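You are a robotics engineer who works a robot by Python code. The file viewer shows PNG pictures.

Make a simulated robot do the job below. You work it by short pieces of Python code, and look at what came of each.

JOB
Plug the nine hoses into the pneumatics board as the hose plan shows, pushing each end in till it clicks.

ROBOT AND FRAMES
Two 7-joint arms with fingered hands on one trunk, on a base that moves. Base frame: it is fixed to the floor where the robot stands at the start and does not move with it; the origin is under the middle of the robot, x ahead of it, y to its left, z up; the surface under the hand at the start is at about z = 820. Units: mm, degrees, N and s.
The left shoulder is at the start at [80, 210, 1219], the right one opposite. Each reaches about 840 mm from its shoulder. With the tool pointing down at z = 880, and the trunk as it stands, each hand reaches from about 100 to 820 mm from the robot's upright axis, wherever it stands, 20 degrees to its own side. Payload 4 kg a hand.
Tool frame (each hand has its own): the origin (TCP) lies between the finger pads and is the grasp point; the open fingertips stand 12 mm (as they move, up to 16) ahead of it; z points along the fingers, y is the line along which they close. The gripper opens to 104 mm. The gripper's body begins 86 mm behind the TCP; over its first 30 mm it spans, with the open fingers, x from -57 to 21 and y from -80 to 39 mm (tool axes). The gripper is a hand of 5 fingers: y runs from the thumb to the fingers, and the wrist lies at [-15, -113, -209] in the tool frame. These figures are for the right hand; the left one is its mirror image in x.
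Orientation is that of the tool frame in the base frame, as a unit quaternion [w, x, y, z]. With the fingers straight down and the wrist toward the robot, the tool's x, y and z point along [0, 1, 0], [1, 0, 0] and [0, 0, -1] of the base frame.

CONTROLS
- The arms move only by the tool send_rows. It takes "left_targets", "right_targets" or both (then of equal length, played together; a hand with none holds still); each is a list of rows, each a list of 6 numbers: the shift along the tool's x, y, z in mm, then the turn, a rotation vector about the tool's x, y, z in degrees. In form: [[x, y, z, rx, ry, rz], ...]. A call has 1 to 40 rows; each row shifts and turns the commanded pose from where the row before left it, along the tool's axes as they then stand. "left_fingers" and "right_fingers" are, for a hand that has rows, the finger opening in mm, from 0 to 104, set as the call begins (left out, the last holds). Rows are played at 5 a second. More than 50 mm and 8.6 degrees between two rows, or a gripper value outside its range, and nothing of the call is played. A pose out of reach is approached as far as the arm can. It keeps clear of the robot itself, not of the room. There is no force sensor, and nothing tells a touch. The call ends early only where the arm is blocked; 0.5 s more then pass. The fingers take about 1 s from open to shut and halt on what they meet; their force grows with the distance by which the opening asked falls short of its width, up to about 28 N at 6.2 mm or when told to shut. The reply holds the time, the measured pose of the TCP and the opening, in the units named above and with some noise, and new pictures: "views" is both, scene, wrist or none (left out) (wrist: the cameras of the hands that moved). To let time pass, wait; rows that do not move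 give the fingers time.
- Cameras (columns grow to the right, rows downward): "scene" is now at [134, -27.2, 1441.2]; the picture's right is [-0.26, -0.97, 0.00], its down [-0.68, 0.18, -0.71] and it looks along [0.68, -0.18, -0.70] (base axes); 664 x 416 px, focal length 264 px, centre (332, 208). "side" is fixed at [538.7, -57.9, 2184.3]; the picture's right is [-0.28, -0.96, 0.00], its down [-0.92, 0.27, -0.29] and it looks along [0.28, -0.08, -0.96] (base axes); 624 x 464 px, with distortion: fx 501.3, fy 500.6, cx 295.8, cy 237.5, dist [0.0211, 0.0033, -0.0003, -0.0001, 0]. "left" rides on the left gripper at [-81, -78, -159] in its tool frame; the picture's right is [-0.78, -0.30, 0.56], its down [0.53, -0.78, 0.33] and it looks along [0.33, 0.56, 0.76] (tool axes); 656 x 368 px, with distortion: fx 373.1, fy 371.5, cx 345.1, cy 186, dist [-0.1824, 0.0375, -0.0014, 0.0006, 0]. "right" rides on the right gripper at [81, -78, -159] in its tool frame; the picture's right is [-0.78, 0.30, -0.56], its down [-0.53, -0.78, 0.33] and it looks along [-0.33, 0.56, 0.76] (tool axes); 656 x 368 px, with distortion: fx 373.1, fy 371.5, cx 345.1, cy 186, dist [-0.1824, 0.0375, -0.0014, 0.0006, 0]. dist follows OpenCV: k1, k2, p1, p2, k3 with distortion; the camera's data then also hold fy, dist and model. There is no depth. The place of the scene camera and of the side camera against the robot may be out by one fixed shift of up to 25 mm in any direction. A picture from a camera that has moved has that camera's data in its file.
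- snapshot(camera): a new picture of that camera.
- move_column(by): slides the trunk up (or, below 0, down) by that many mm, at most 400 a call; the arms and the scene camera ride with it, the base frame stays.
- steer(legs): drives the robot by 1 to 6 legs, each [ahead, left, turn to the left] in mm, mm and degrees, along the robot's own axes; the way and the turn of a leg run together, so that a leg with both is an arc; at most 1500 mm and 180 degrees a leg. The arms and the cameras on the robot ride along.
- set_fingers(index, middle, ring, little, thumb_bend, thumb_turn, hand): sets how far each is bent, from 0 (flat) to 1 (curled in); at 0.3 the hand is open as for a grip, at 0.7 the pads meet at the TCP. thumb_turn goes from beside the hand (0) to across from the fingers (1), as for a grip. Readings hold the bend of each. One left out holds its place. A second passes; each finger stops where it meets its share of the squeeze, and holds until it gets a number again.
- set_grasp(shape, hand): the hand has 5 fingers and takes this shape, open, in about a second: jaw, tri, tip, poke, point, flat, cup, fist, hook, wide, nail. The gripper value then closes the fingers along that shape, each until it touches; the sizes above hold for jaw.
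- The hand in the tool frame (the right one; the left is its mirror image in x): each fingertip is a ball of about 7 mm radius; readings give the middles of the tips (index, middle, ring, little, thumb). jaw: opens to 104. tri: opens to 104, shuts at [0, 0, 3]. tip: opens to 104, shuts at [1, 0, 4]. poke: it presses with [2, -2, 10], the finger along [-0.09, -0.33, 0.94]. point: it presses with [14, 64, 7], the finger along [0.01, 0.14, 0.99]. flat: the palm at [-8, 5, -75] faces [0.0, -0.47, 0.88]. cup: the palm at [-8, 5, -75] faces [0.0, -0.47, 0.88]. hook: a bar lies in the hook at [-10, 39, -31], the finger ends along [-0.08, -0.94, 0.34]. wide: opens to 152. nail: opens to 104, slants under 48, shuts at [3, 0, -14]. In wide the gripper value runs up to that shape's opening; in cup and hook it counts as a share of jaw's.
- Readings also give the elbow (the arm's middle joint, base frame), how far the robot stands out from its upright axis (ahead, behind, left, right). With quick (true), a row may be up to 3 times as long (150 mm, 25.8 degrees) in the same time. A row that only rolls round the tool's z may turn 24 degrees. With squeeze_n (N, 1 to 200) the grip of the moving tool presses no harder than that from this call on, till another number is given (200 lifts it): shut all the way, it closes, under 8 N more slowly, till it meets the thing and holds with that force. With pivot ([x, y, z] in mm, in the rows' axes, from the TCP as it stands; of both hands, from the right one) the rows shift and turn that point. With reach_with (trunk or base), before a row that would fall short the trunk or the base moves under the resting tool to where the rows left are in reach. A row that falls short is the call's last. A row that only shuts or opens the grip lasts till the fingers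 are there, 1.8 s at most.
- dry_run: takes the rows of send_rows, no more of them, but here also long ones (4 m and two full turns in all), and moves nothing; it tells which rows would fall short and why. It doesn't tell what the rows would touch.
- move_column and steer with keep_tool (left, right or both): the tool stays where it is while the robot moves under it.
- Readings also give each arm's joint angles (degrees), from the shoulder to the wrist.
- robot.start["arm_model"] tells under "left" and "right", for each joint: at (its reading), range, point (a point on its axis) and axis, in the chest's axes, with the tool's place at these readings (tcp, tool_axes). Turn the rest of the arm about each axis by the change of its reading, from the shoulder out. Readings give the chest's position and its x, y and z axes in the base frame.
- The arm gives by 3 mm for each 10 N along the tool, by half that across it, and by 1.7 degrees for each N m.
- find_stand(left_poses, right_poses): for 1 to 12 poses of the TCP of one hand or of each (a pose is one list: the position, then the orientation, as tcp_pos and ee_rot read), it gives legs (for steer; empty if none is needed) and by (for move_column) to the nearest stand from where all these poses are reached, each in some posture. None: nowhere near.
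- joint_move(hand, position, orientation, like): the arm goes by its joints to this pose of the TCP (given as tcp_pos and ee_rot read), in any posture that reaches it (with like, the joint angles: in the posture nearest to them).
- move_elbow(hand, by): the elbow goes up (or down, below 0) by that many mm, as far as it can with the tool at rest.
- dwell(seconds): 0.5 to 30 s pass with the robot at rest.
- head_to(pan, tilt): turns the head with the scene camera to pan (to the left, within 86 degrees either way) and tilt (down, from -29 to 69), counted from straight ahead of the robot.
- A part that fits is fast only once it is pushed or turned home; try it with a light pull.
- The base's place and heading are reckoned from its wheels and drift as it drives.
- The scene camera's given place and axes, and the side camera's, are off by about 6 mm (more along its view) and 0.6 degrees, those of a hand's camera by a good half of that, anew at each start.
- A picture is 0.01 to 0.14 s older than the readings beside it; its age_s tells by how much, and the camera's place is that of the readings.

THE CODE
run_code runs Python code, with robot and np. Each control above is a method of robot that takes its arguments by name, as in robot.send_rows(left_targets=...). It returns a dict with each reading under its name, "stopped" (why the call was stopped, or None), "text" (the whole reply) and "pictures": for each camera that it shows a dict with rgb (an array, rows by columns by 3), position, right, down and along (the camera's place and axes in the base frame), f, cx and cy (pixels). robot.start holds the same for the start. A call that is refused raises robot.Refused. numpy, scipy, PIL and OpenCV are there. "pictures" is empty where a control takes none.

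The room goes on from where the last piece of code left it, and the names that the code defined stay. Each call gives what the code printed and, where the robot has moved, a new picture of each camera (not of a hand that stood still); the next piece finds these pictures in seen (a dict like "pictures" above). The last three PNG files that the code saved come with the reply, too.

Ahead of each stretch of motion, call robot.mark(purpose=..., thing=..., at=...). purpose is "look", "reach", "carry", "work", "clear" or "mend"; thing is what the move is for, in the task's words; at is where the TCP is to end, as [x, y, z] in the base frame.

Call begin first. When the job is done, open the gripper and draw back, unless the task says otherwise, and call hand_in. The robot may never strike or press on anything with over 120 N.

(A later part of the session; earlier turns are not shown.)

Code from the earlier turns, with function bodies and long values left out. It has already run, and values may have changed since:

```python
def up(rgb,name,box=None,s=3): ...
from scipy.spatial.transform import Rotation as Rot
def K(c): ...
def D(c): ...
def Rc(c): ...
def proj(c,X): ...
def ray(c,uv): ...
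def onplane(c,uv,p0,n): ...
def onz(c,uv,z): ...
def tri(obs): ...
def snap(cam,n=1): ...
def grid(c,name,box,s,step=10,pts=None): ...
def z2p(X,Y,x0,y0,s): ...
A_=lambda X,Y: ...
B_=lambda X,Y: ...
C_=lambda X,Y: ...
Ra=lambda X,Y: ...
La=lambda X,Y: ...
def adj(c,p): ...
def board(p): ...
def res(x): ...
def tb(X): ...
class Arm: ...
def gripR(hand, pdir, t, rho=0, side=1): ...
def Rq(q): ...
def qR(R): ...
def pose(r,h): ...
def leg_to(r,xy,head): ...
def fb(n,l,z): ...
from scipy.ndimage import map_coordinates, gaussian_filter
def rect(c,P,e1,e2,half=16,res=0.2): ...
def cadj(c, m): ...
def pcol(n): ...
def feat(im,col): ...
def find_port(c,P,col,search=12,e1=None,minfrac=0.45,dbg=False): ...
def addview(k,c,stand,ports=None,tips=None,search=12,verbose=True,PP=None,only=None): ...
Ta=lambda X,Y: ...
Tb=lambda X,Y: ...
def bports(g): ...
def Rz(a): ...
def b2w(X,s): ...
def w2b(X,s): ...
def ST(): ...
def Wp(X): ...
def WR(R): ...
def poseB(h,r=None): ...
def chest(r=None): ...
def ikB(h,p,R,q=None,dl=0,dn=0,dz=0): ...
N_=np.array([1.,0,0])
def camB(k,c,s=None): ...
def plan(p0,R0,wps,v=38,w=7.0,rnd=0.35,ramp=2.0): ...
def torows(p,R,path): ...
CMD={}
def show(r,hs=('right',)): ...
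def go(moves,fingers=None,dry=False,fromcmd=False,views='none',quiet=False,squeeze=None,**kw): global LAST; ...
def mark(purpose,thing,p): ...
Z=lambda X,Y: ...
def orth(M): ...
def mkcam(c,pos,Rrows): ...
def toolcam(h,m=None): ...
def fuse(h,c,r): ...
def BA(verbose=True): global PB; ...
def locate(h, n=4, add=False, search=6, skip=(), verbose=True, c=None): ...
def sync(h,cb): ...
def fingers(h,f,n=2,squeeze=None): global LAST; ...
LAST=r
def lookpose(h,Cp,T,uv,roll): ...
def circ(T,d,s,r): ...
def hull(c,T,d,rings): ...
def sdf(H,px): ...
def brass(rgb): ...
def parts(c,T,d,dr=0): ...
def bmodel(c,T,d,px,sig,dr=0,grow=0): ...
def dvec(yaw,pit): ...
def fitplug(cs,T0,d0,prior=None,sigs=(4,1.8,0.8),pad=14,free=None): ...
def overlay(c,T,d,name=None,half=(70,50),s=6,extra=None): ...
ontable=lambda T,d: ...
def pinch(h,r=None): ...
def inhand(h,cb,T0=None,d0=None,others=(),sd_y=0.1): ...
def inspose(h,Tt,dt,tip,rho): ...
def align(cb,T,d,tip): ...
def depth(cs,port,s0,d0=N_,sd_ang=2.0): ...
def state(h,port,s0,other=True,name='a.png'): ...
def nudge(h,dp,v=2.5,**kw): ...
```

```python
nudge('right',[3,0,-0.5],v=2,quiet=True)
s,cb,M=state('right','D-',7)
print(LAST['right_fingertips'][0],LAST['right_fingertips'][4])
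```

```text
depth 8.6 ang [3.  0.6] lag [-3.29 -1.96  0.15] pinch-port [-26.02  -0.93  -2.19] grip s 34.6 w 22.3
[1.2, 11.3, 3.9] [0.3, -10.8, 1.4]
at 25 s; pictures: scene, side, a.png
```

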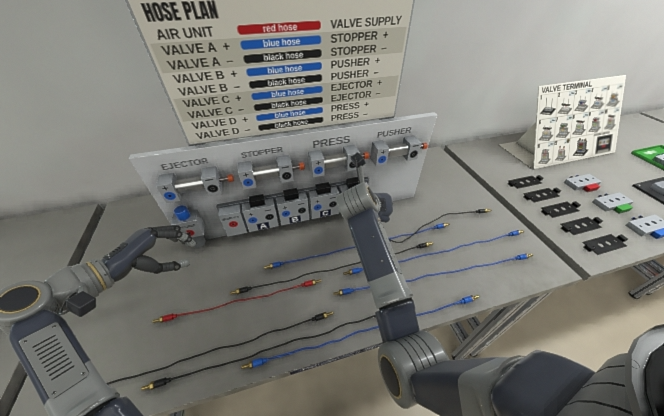

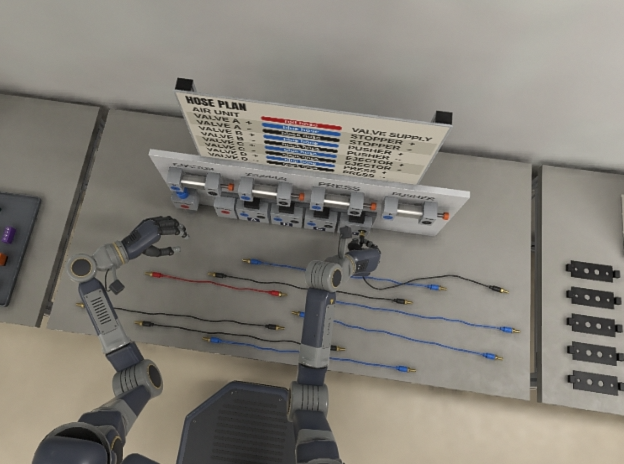

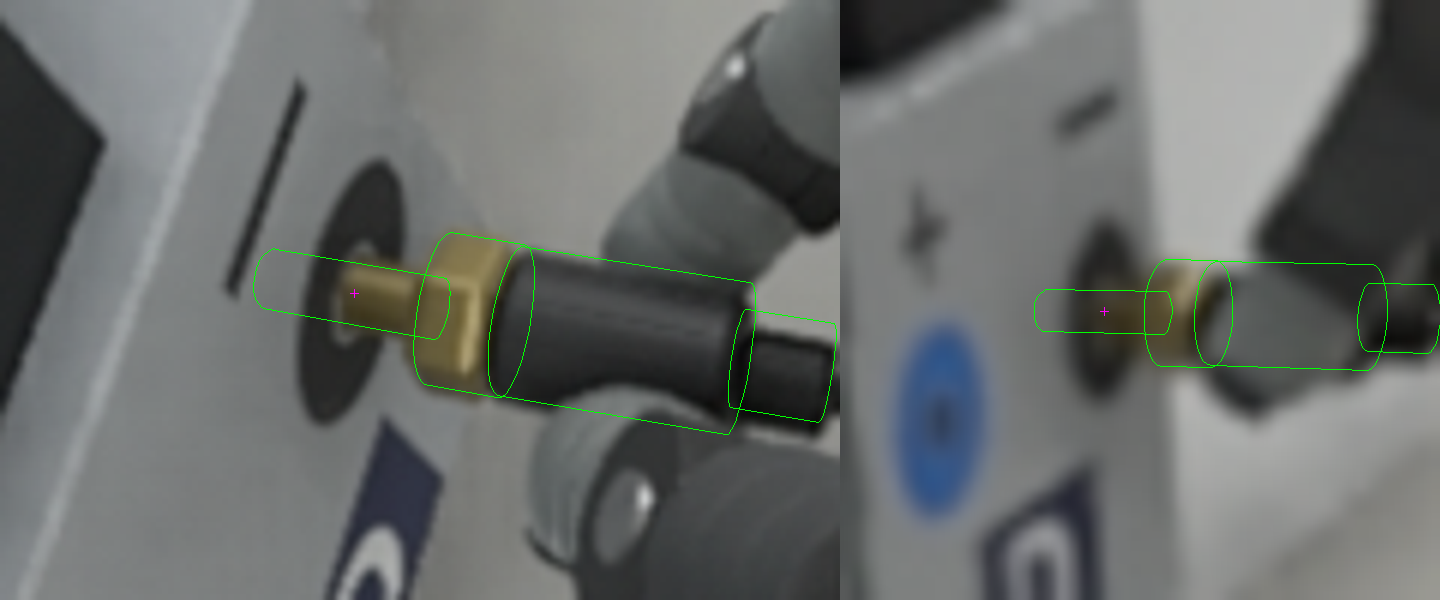

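```python
nudge('right',[9,0,0],v=2.5,quiet=True)
s,cb,M=state('right','D-',15)
print(LAST['right_fingertips'][0],LAST['right_fingertips'][4])
```

```text
depth 9.2 ang [4.1 0.6] lag [-8.88 -2.45  0.51] pinch-port [-23.38  -1.11  -3.06] grip s 32.7 w 22.7
[1.2, 11.3, 3.9] [-2.5, -11.0, 2.3]
at 26 s; pictures: scene, side, a.png
```

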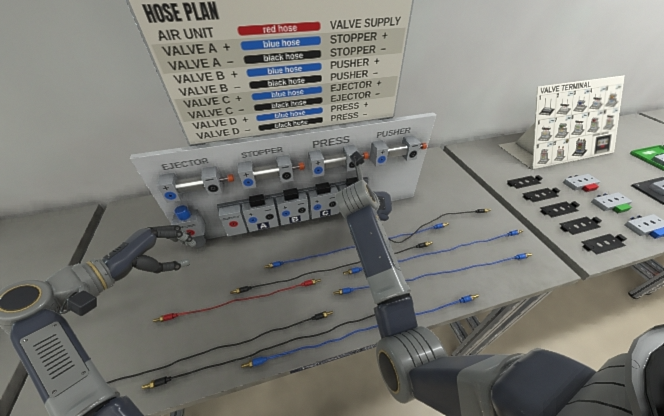

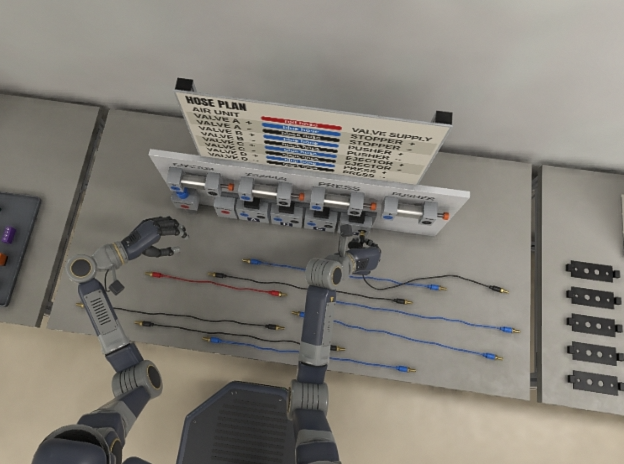

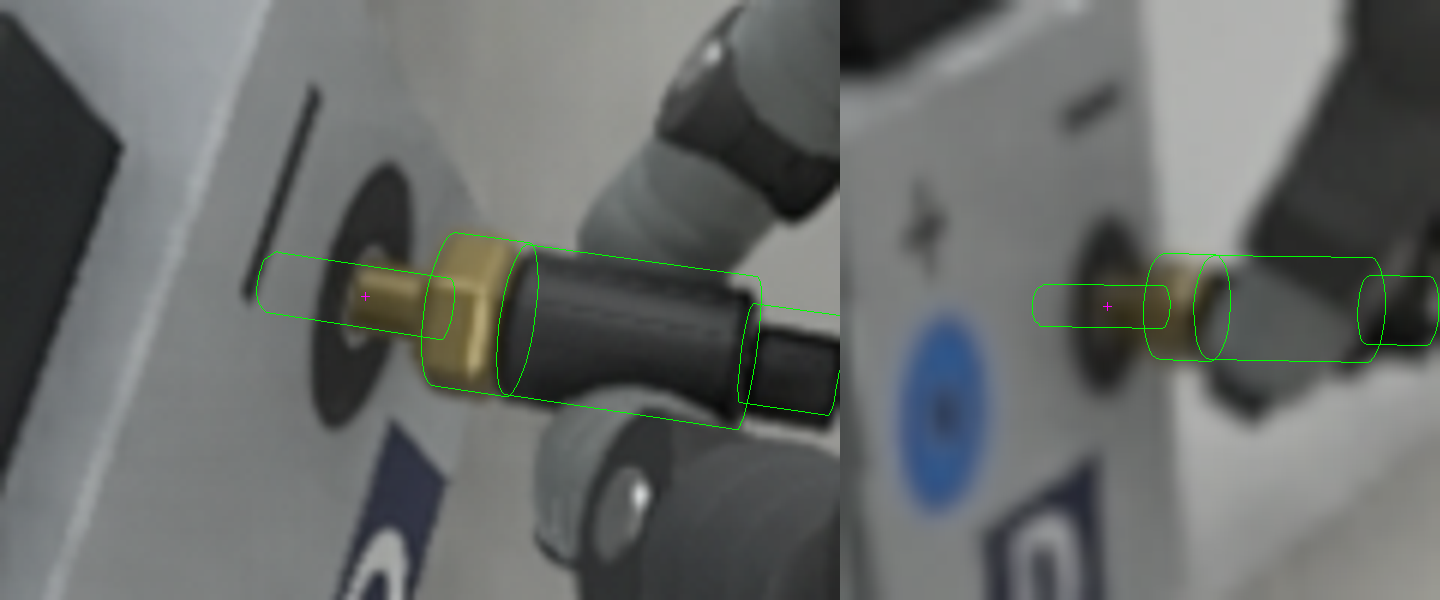

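```python
def recmd(h,cb,piv,yaw,pit,lag,v=2.0,w=1.0):
    dR=Rot.align_vectors([N_],[dvec(yaw,pit)])[0].as_matrix()
    p=piv+dR@(cb['p']-piv)-np.array(lag,float); R=dR@CMD[h][1]
    return go({h:[(p,R)]},fromcmd=True,v=v,w=w,rnd=0,ramp=1,quiet=True)
print(np.degrees(Rot.from_matrix(cb['R']@CMD['right'][1].T).as_rotvec()))
recmd('right',cb,PB['D-'],2.7,2.0,[-4,-0.5,1.2])
s,cb,M=state('right','D-',10)
print(LAST['right_fingertips'][0],LAST['right_fingertips'][4])
```

```text
[-0.05  0.56 -0.24]
  depth 9.4 ang [3.5 0.6] lag [-4.25 -1.25  0.68] pinch-port [-23.72  -0.73  -2.74] grip s 33.1 w 22.7
[1.2, 11.3, 3.9] [-2.5, -11.0, 2.3]
at 27 s; pictures: scene, side, a.png
```

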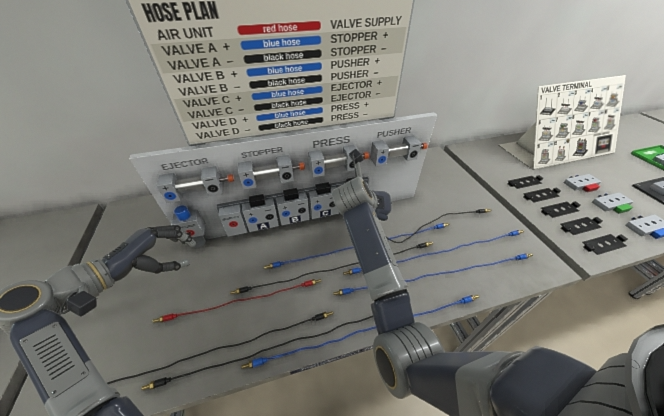

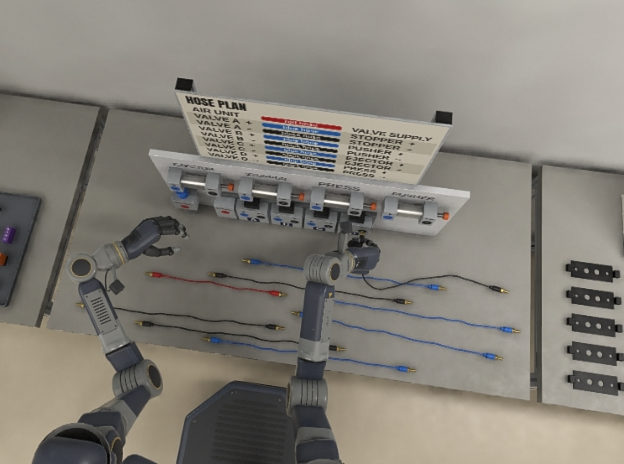

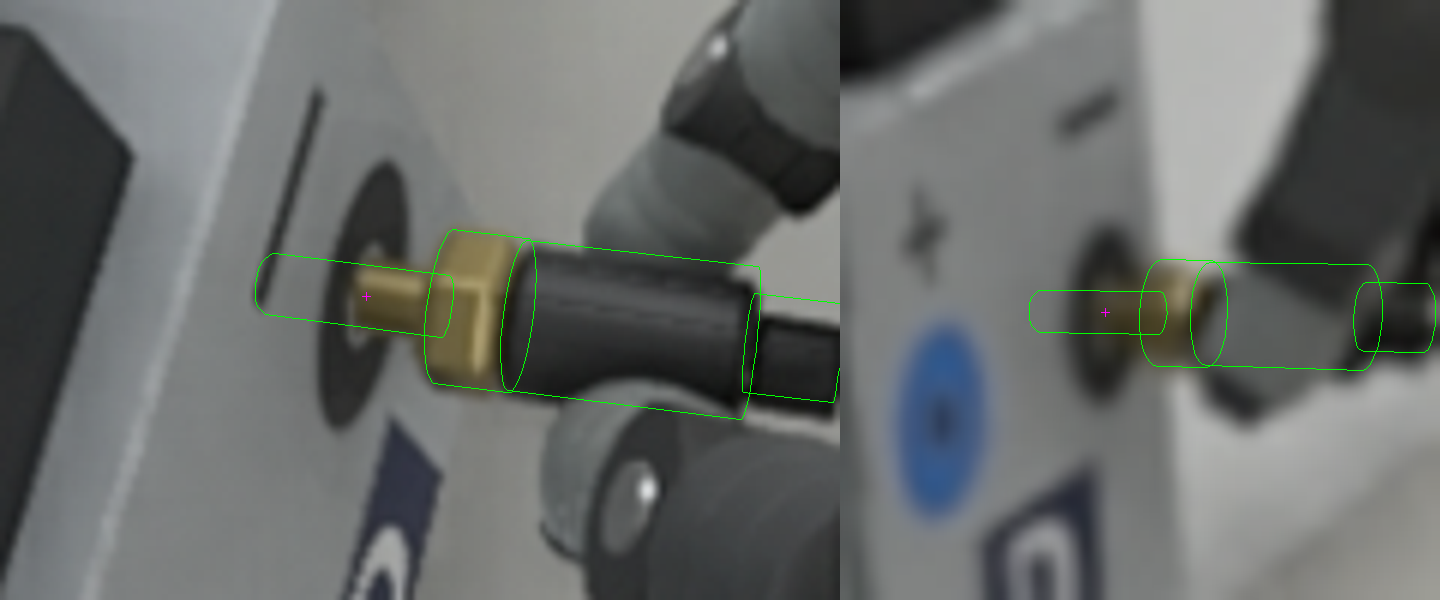

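```python
cR=locate('right',n=16); cL=locate('left',n=16)
def gam(c,g=0.6): return (255*(c['rgb']/255.)**g).astype(np.uint8)
uv=proj(cR,PB['P-'])[0].astype(int); print(uv)
grid(gam(cR,0.5),'a.png',(uv[0]-60,uv[1]-60,uv[0]+60,uv[1]+60),8)
grid(gam(cR,0.7),'b.png',(270,215,395,300),11)
grid(gam(cL,0.7),'c.png',(530,60,610,130),14)
```

```text
right ports ['P-', 'D+', 'D-'] corr [ 0.39 -0.19  0.58  0.02 -0.02  0.  ] rms 0.23
left ports ['E+', 'E-', 'S+', 'S-', 'P+', 'P-', 'U+', 'U-', 'SUP', 'A+', 'A-', 'B+', 'B-', 'C+', 'C-', 'D+', 'D-'] corr [ 0.07  0.08 -0.03  0.06  0.02  0.02] rms 0.43
[ 88 219]
at 27 s; pictures: a.png, b.png, c.png
```

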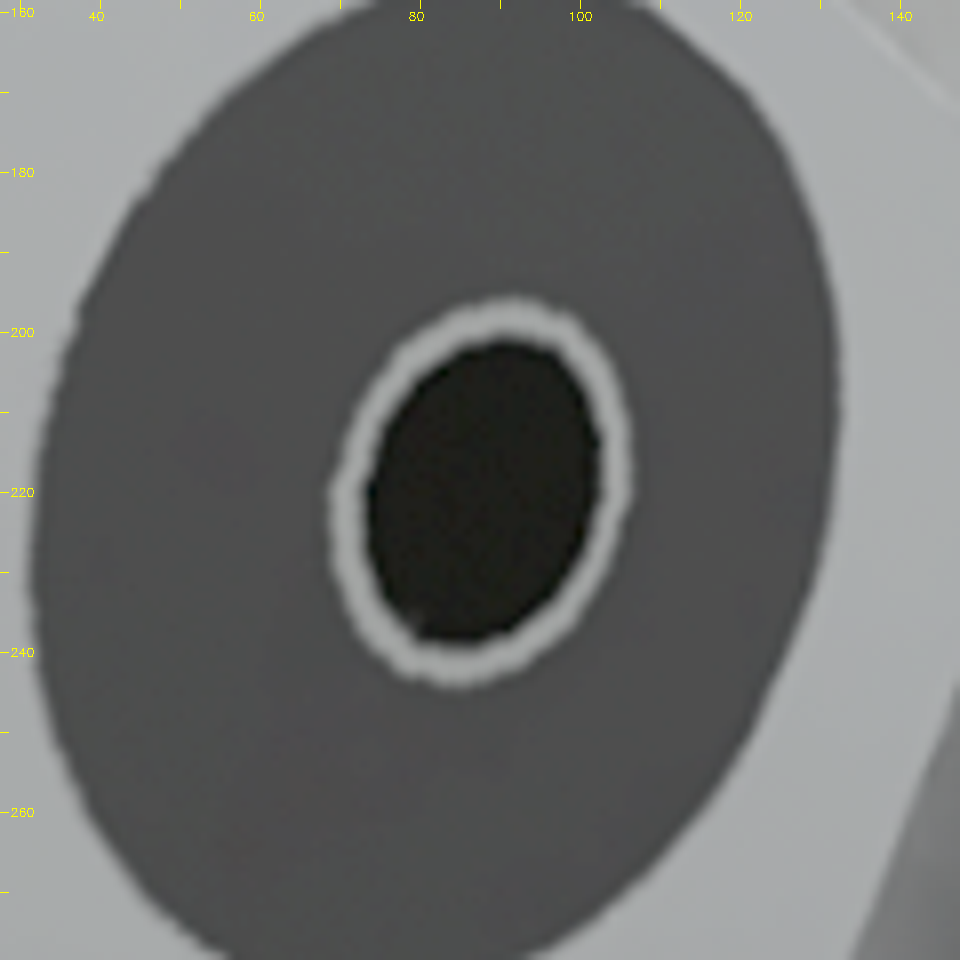

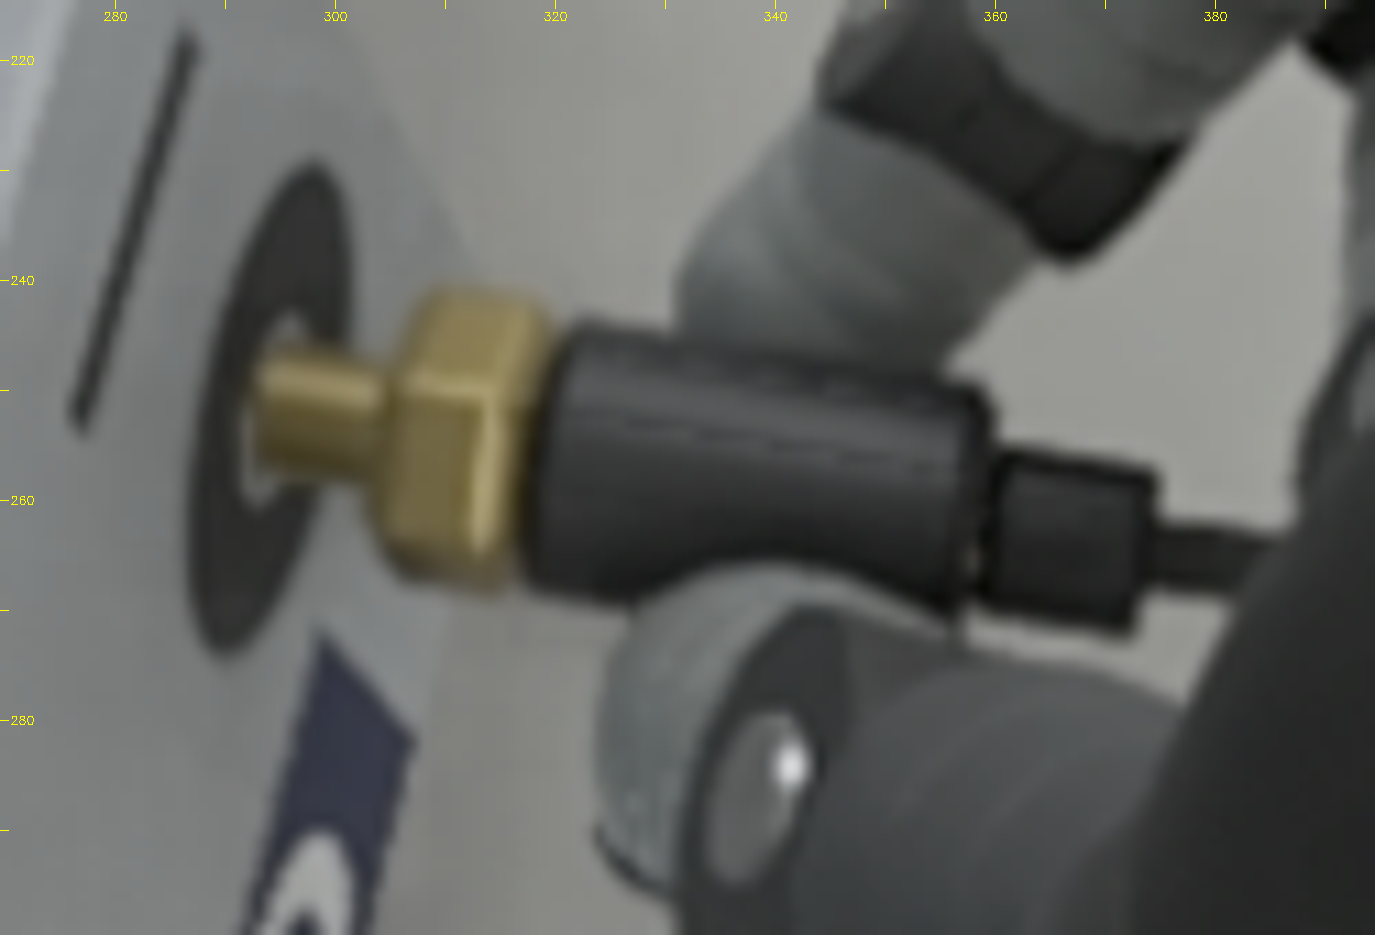

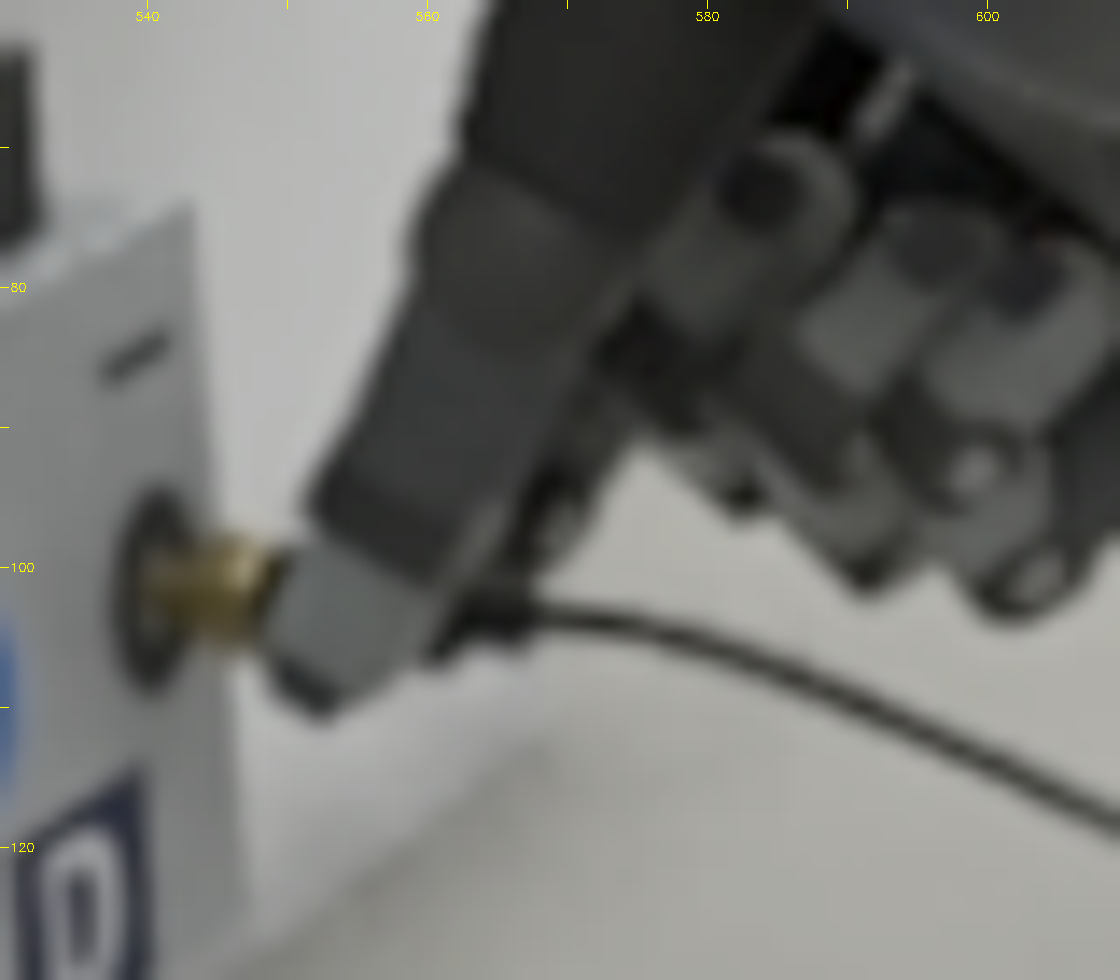

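```python
Xr,e=tri([(cR,z2p(1150,555,270,215,11)),(cL,z2p(533,613,530,60,14))]); print(Xr-PB['D-'],e)
print('mouth px',proj(cR,PB['D-']),z2p(275,412,270,215,11))
for nm,uv in [('colfront',(395,430)),('colrear',(535,450)),('bodyrear',(975,505))]:
    print(nm,onz(cR,z2p(*uv,270,215,11),PB['D-'][2])-PB['D-'])
print(np.degrees(Rot.from_matrix(cR['R']@CMD['right'][1].T).as_rotvec()),cR['p']-CMD['right'][0])
print(cR['position']-PB['D-'])
```

```text
[-41.9   -1.19  -1.96] [array([ 0.4, -0.1]), array([-0.1,  0. ])]
mouth px [[294.43 251.77]] [294.5  251.95]
colfront [-5.99 -0.13  0.  ]
colrear [-12.8   -0.41   0.  ]
bodyrear [-33.56  -1.52   0.  ]
[ 0.36 -0.04  0.  ] [-4.25 -1.25  0.68]
[-56.63  47.38 182.83]
at 27 s; pictures: none, as the robot has not moved
```

```python
nudge('right',[0.5,0.8,2.0],v=1.2,quiet=True)
s,cb,M=state('right','D-',10)
print(LAST['right_fingertips'][0],LAST['right_fingertips'][4],np.degrees(Rot.from_matrix(cb['R']@CMD['right'][1].T).as_rotvec()))
```

```text
depth 10.0 ang [3.5 0.4] lag [-4.58 -1.74 -0.48] pinch-port [-23.55  -0.43  -1.91] grip s 33.6 w 22.7
[1.2, 11.3, 3.9] [-2.5, -11.0, 2.3] [ 0.32  0.13 -0.09]
at 28 s; pictures: scene, side, a.png
```

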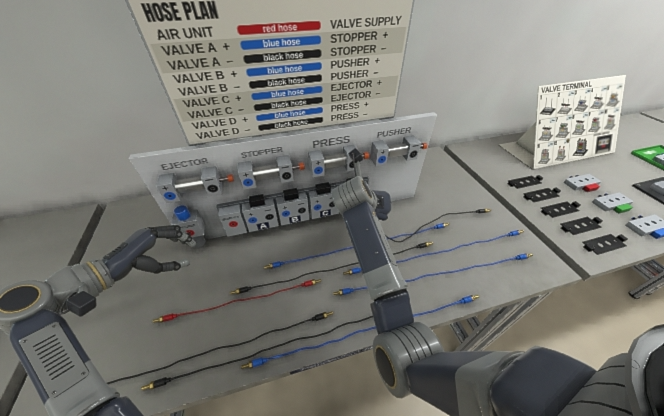

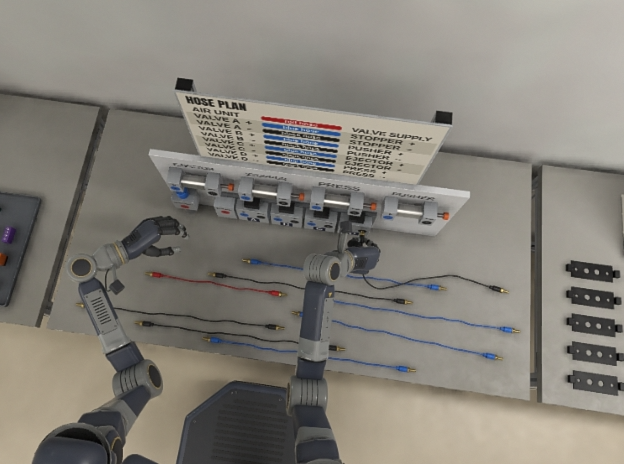

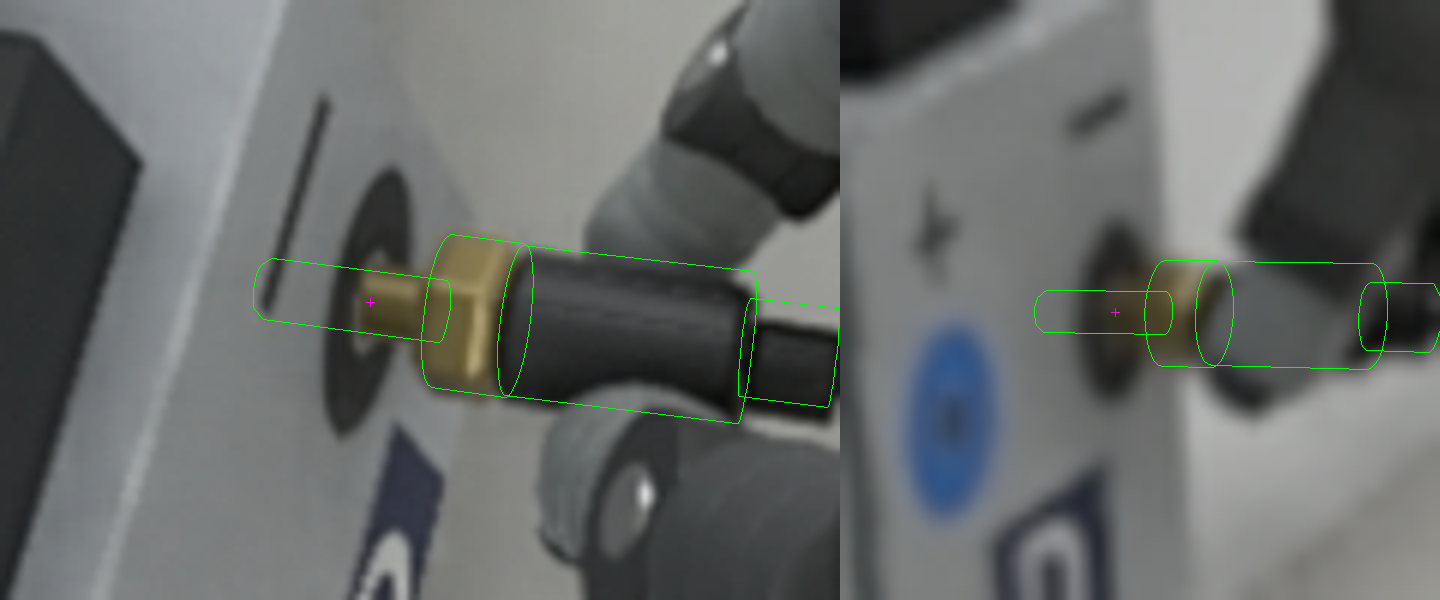

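```python
mark('work','pull test of black hose end in VALVE D -',CMD['right'][0]+[-8,-1,1])
nudge('right',[-7.9,-0.9,0.8],v=2.5,quiet=True)
s,cb,M=state('right','D-',10)
print(LAST['right_fingertips'][0],LAST['right_fingertips'][4],np.degrees(Rot.from_matrix(cb['R']@CMD['right'][1].T).as_rotvec()))
```

```text
depth 10.5 ang [2.8 0.2] lag [ 2.09 -0.34  0.03] pinch-port [-23.71  -0.21  -0.19] grip s 34.2 w 22.1
[1.2, 11.3, 3.9] [-0.3, -10.7, 3.0] [ 0.37 -0.31  0.16]
at 30 s; pictures: scene, side, a.png
```

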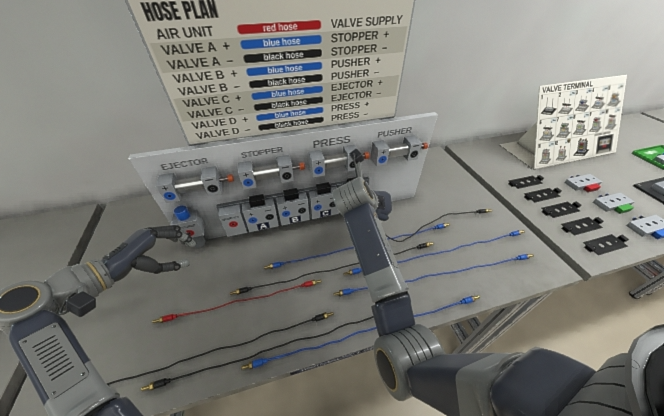

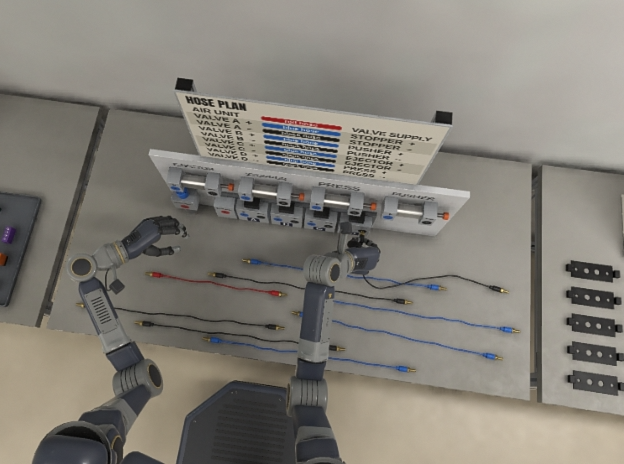

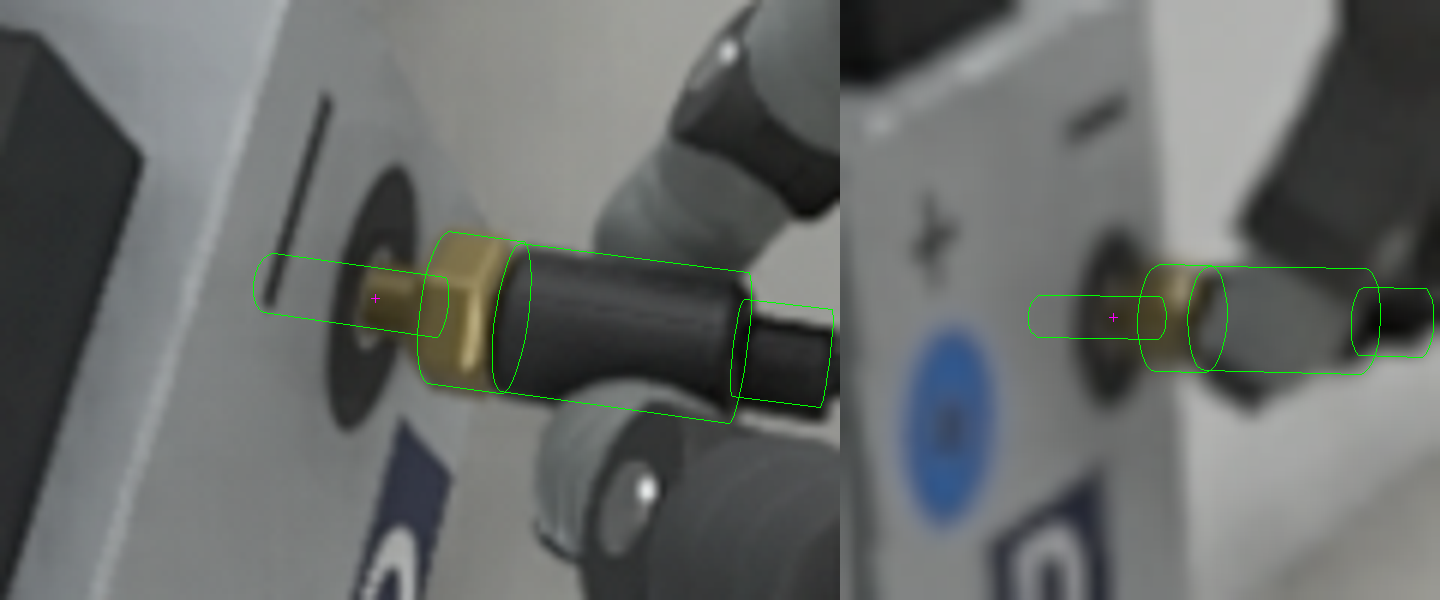

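```python
mark('work','push black hose end into VALVE D -',CMD['right'][0]+[9,0,-2])
nudge('right',[9,0.4,-1.6],v=2.5,quiet=True)
s,cb,M=state('right','D-',12)
print(LAST['right_fingertips'][0],LAST['right_fingertips'][4],np.degrees(Rot.from_matrix(cb['R']@CMD['right'][1].T).as_rotvec()))
```

```text
depth 10.1 ang [4.6 0.4] lag [-5.43 -1.59  0.49] pinch-port [-23.63  -0.85  -1.76] grip s 33.7 w 22.6
[1.2, 11.3, 3.9] [-3.0, -10.8, 1.9] [ 0.3   0.15 -0.21]
at 31 s; pictures: scene, side, a.png
```

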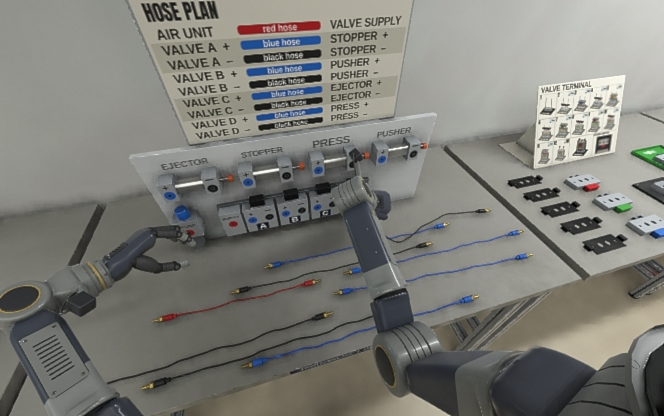

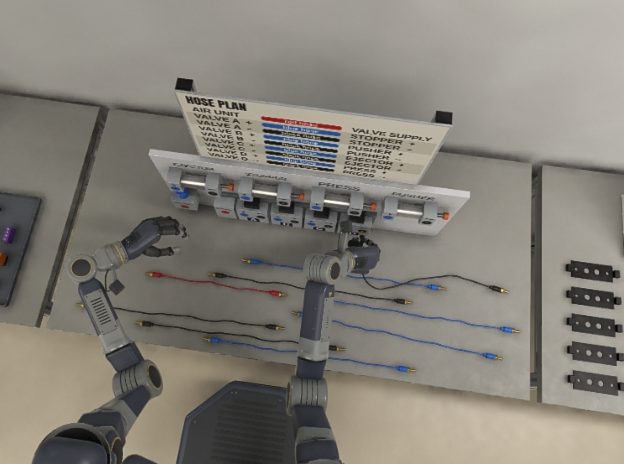

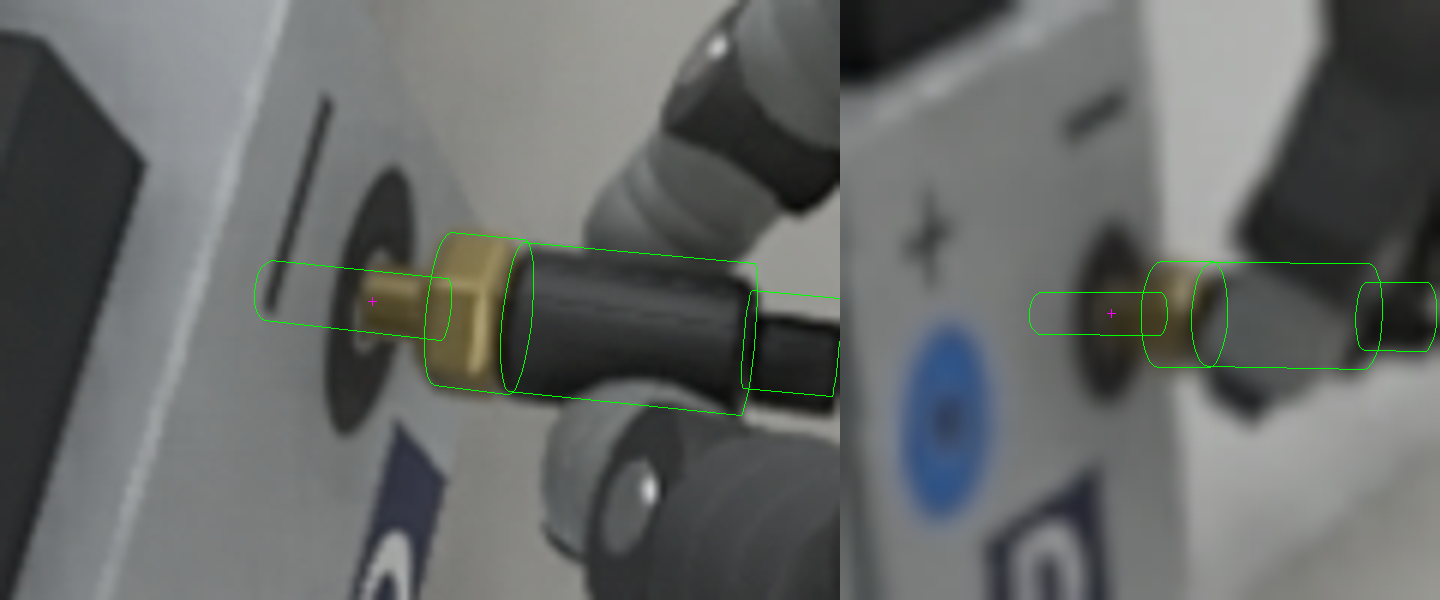

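```python
nudge('right',[0.5,2.0,1.8],v=1.0,quiet=True)
s,cb,M=state('right','D-',12)
print(LAST['right_fingertips'][0],LAST['right_fingertips'][4],np.degrees(Rot.from_matrix(cb['R']@CMD['right'][1].T).as_rotvec()))
```

```text
depth 10.5 ang [3.6 0.4] lag [-5.14 -3.15 -1.11] pinch-port [-23.06  -0.74  -1.63] grip s 33.6 w 22.0
[1.2, 11.3, 3.9] [-3.3, -10.1, 1.7] [ 0.28  0.28 -0.33]
at 32 s; pictures: scene, side, a.png
```

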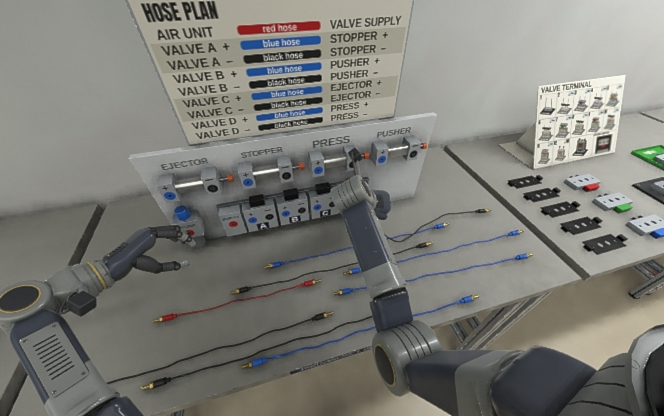

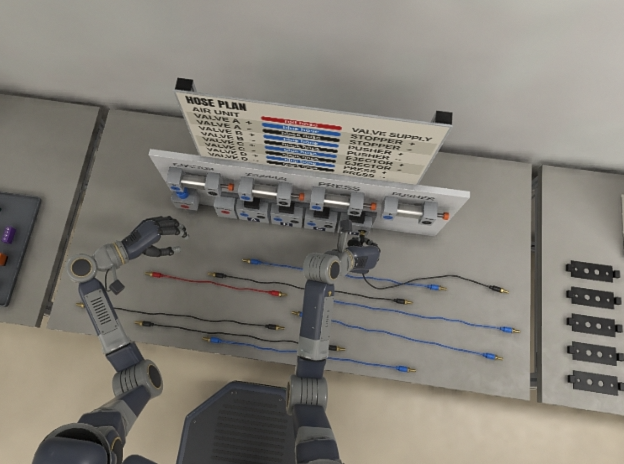

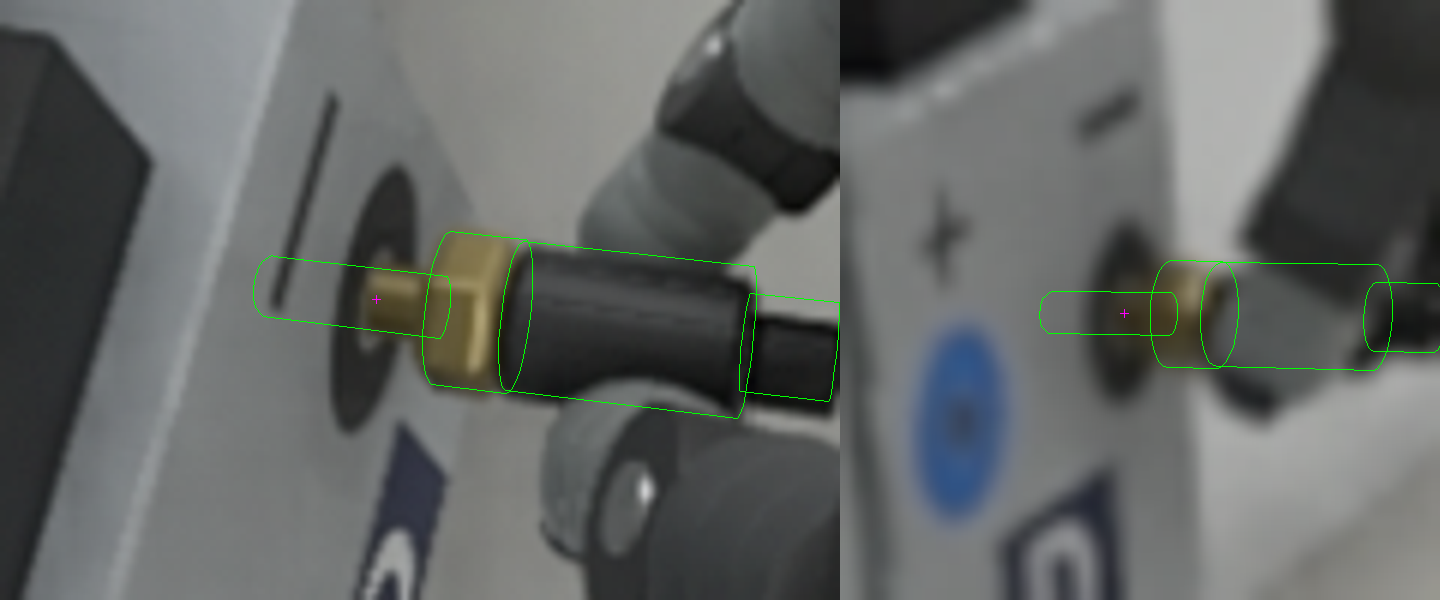

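```python
cF=cb
nudge('right',[-4.8,-2.6,-1.3],v=2.5,quiet=True)
fingers('right',24,2)
cR=locate('right',n=10); cL=locate('left',n=10)
s,cb,M=state('right','D-',10,name=None)
grid(gam(cR,0.7),'b.png',(270,215,395,300),11,pts=proj(cR,[PB['D-']+[-k,0,0] for k in (0,10,20,30,40)]))
grid(gam(cL,0.7),'c.png',(530,80,590,125),16,pts=proj(cL,[PB['D-']+[-k,0,0] for k in (0,10,20,30,40)]))
```

```text
right t 34.2 B [927.7   67.22 906.3 ] w 27.1 idx [1.0, 19.5, 2.6] th [0.6, -20.0, 3.1] q [-13.8, 35.8, 12.5, 73.3, -41.0, -78.1, 110.3] stopped None
   err [-0.64  0.09  0.21] [0.47 0.02 0.05]
right ports ['P-', 'D+', 'D-'] corr [-0.    0.8   0.77  0.14 -0.04 -0.03] rms 0.43
left ports ['E+', 'E-', 'S+', 'S-', 'P+', 'P-', 'U+', 'U-', 'SUP', 'A+', 'A-', 'B+', 'B-', 'C+', 'C-', 'D+', 'D-'] corr [ 1.24  0.01 -0.75  0.14 -0.03 -0.06] rms 0.58
  depth 10.8 ang [2.2 0.5] lag [-1.11 -0.06  0.15] pinch-port [-22.3    0.3   -0.42] grip s 33.0 w 39.5
at 34 s; pictures: scene, right, side, b.png, c.png
```

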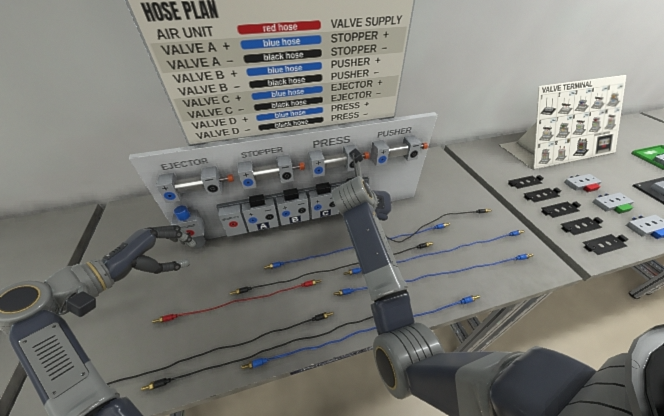

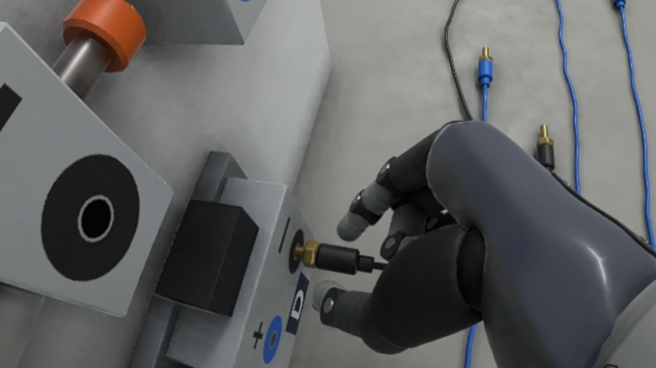

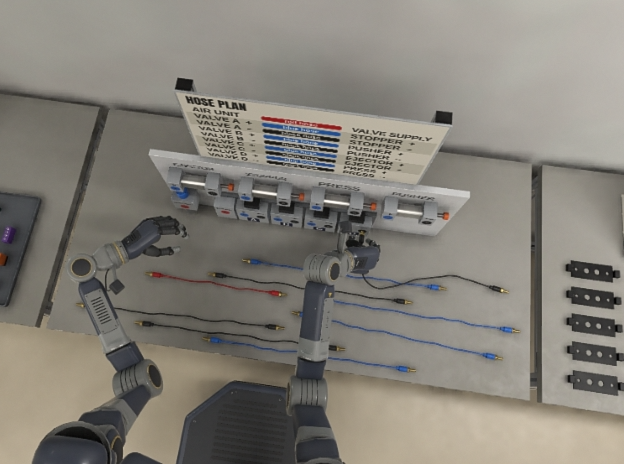

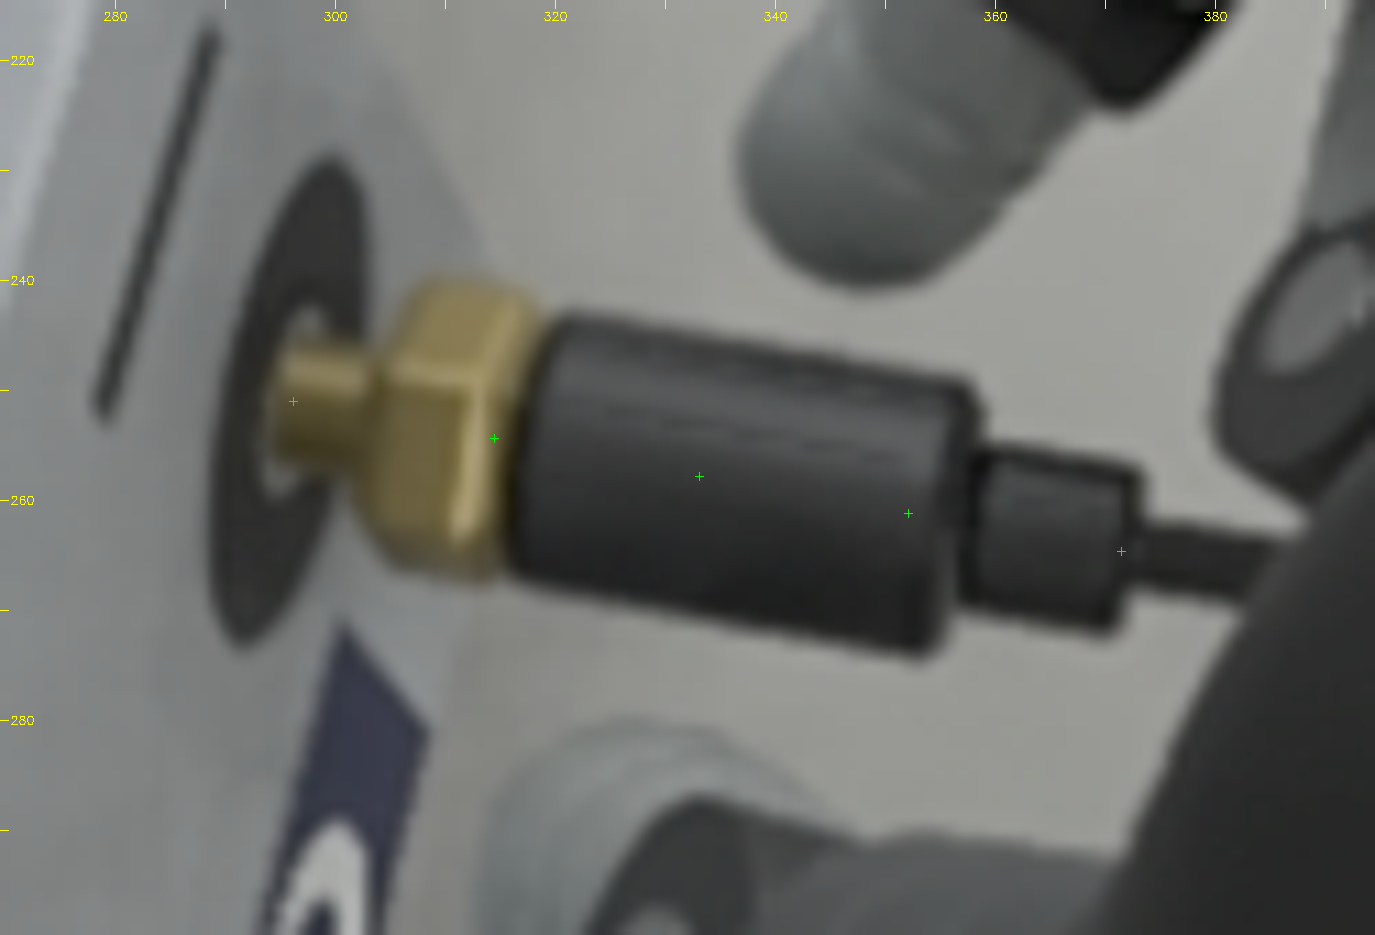

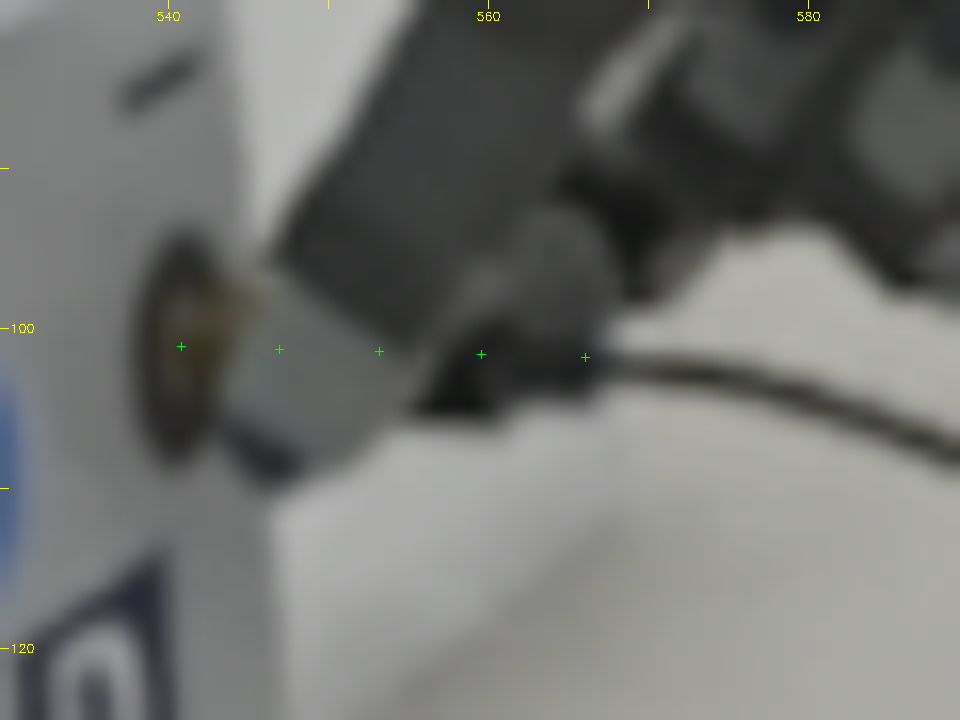

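```python
def relief(cb,port,s):
    # lateral place of the strain relief in the picture, as an apparent yaw
    g=cb['rgb'].astype(np.float32).mean(-1); out=[]
    for a in (45,46.5,48):
        ls=np.arange(-8,8.01,0.1); X=PB[port]+np.c_[np.full(len(ls),s-a),ls,np.zeros(len(ls))]; uv=proj(cb,X)
        pr=map_coordinates(g,[uv[:,1],uv[:,0]],order=1); gr=np.gradient(gaussian_filter(pr,3))
        i=np.argmin(np.where((ls>-7)&(ls<-1.5),gr,0)); j=np.argmax(np.where((ls<7)&(ls>1.5),gr,0)); out.append(((ls[i]+ls[j])/2,ls[j]-ls[i]))
    m=np.median(out,0); return round(float(m[0]),2),round(float(m[1]),1)
LOG=[]
def st(h,port,s0,name=None):
    cb=locate(h,n=4,verbose=False); s,d,ang=depth([cb],port,s0,sd_ang=0.3); f=LAST[h+'_fingertips']
    rot=np.degrees(Rot.from_matrix(cb['R']@CMD[h][1].T).as_rotvec()); M=cb['p']+cb['R']@pinch(h)[0]-PB[port]
    print('depth %.2f'%s,'relief l',relief(cb,port,s),'lag',cb['p']-CMD[h][0],'rot',rot,'pinch',M,'idx',f[0],'th',f[4],'t',LAST['t'])
    LOG.append((cb,s))
    if name: overlay(cb,PB[port]+s*d,d,name,extra=[PB[port]])
    return s,cb
st('right','D-',10.8)
mark('work','push black hose end into VALVE D -',CMD['right'][0]+[7,0,0])
p,R=CMD['right']; 
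LAST=robot.send_rows(right_targets=torows(p,R,[(p+[0,0,-0.6],R)]*6),right_fingers=0,views='none'); CMD['right']=(p+[0,0,-0.6],R)
s,cb=st('right','D-',10.8)
for k in range(3):
    nudge('right',[2,0,-0.3],v=2,quiet=True); s,cb=st('right','D-',s,'a.png')
```

```text
depth 10.65 relief l (-0.0, 8.6) lag [-1.11 -0.05  0.15] rot [ 0.34 -0.03  0.08] pinch [-22.3    0.31  -0.42] idx [1.0, 19.5, 2.6] th [0.6, -20.0, 3.1] t 34.2
depth 10.69 relief l (-0.75, 8.6) lag [-0.96  0.68 -0.1 ] rot [0.31 0.02 0.02] pinch [-22.37   0.16  -1.15] idx [1.9, 11.5, 2.5] th [-0.2, -10.3, 2.6] t 36.3
depth 10.65 relief l (-0.95, 8.5) lag [-2.76  0.47 -0.09] rot [0.32 0.05 0.13] pinch [-22.17  -0.04  -1.44] idx [1.9, 11.5, 2.5] th [-0.2, -10.3, 2.6] t 37.1
depth 10.58 relief l (-1.3, 8.6) lag [-4.16  0.19  0.55] rot [0.35 0.06 0.11] pinch [-22.23  -0.73  -1.11] idx [1.9, 11.5, 2.5] th [-1.1, -9.4, 1.7] t 37.7
depth 10.71 relief l (-1.25, 8.6) lag [-5.73  0.2   0.72] rot [ 0.28  0.17 -0.06] pinch [-21.8   -0.73  -1.24] idx [1.9, 11.5, 2.5] th [-1.1, -9.4, 1.7] t 38.4
at 39 s; pictures: scene, right, side, a.png
```

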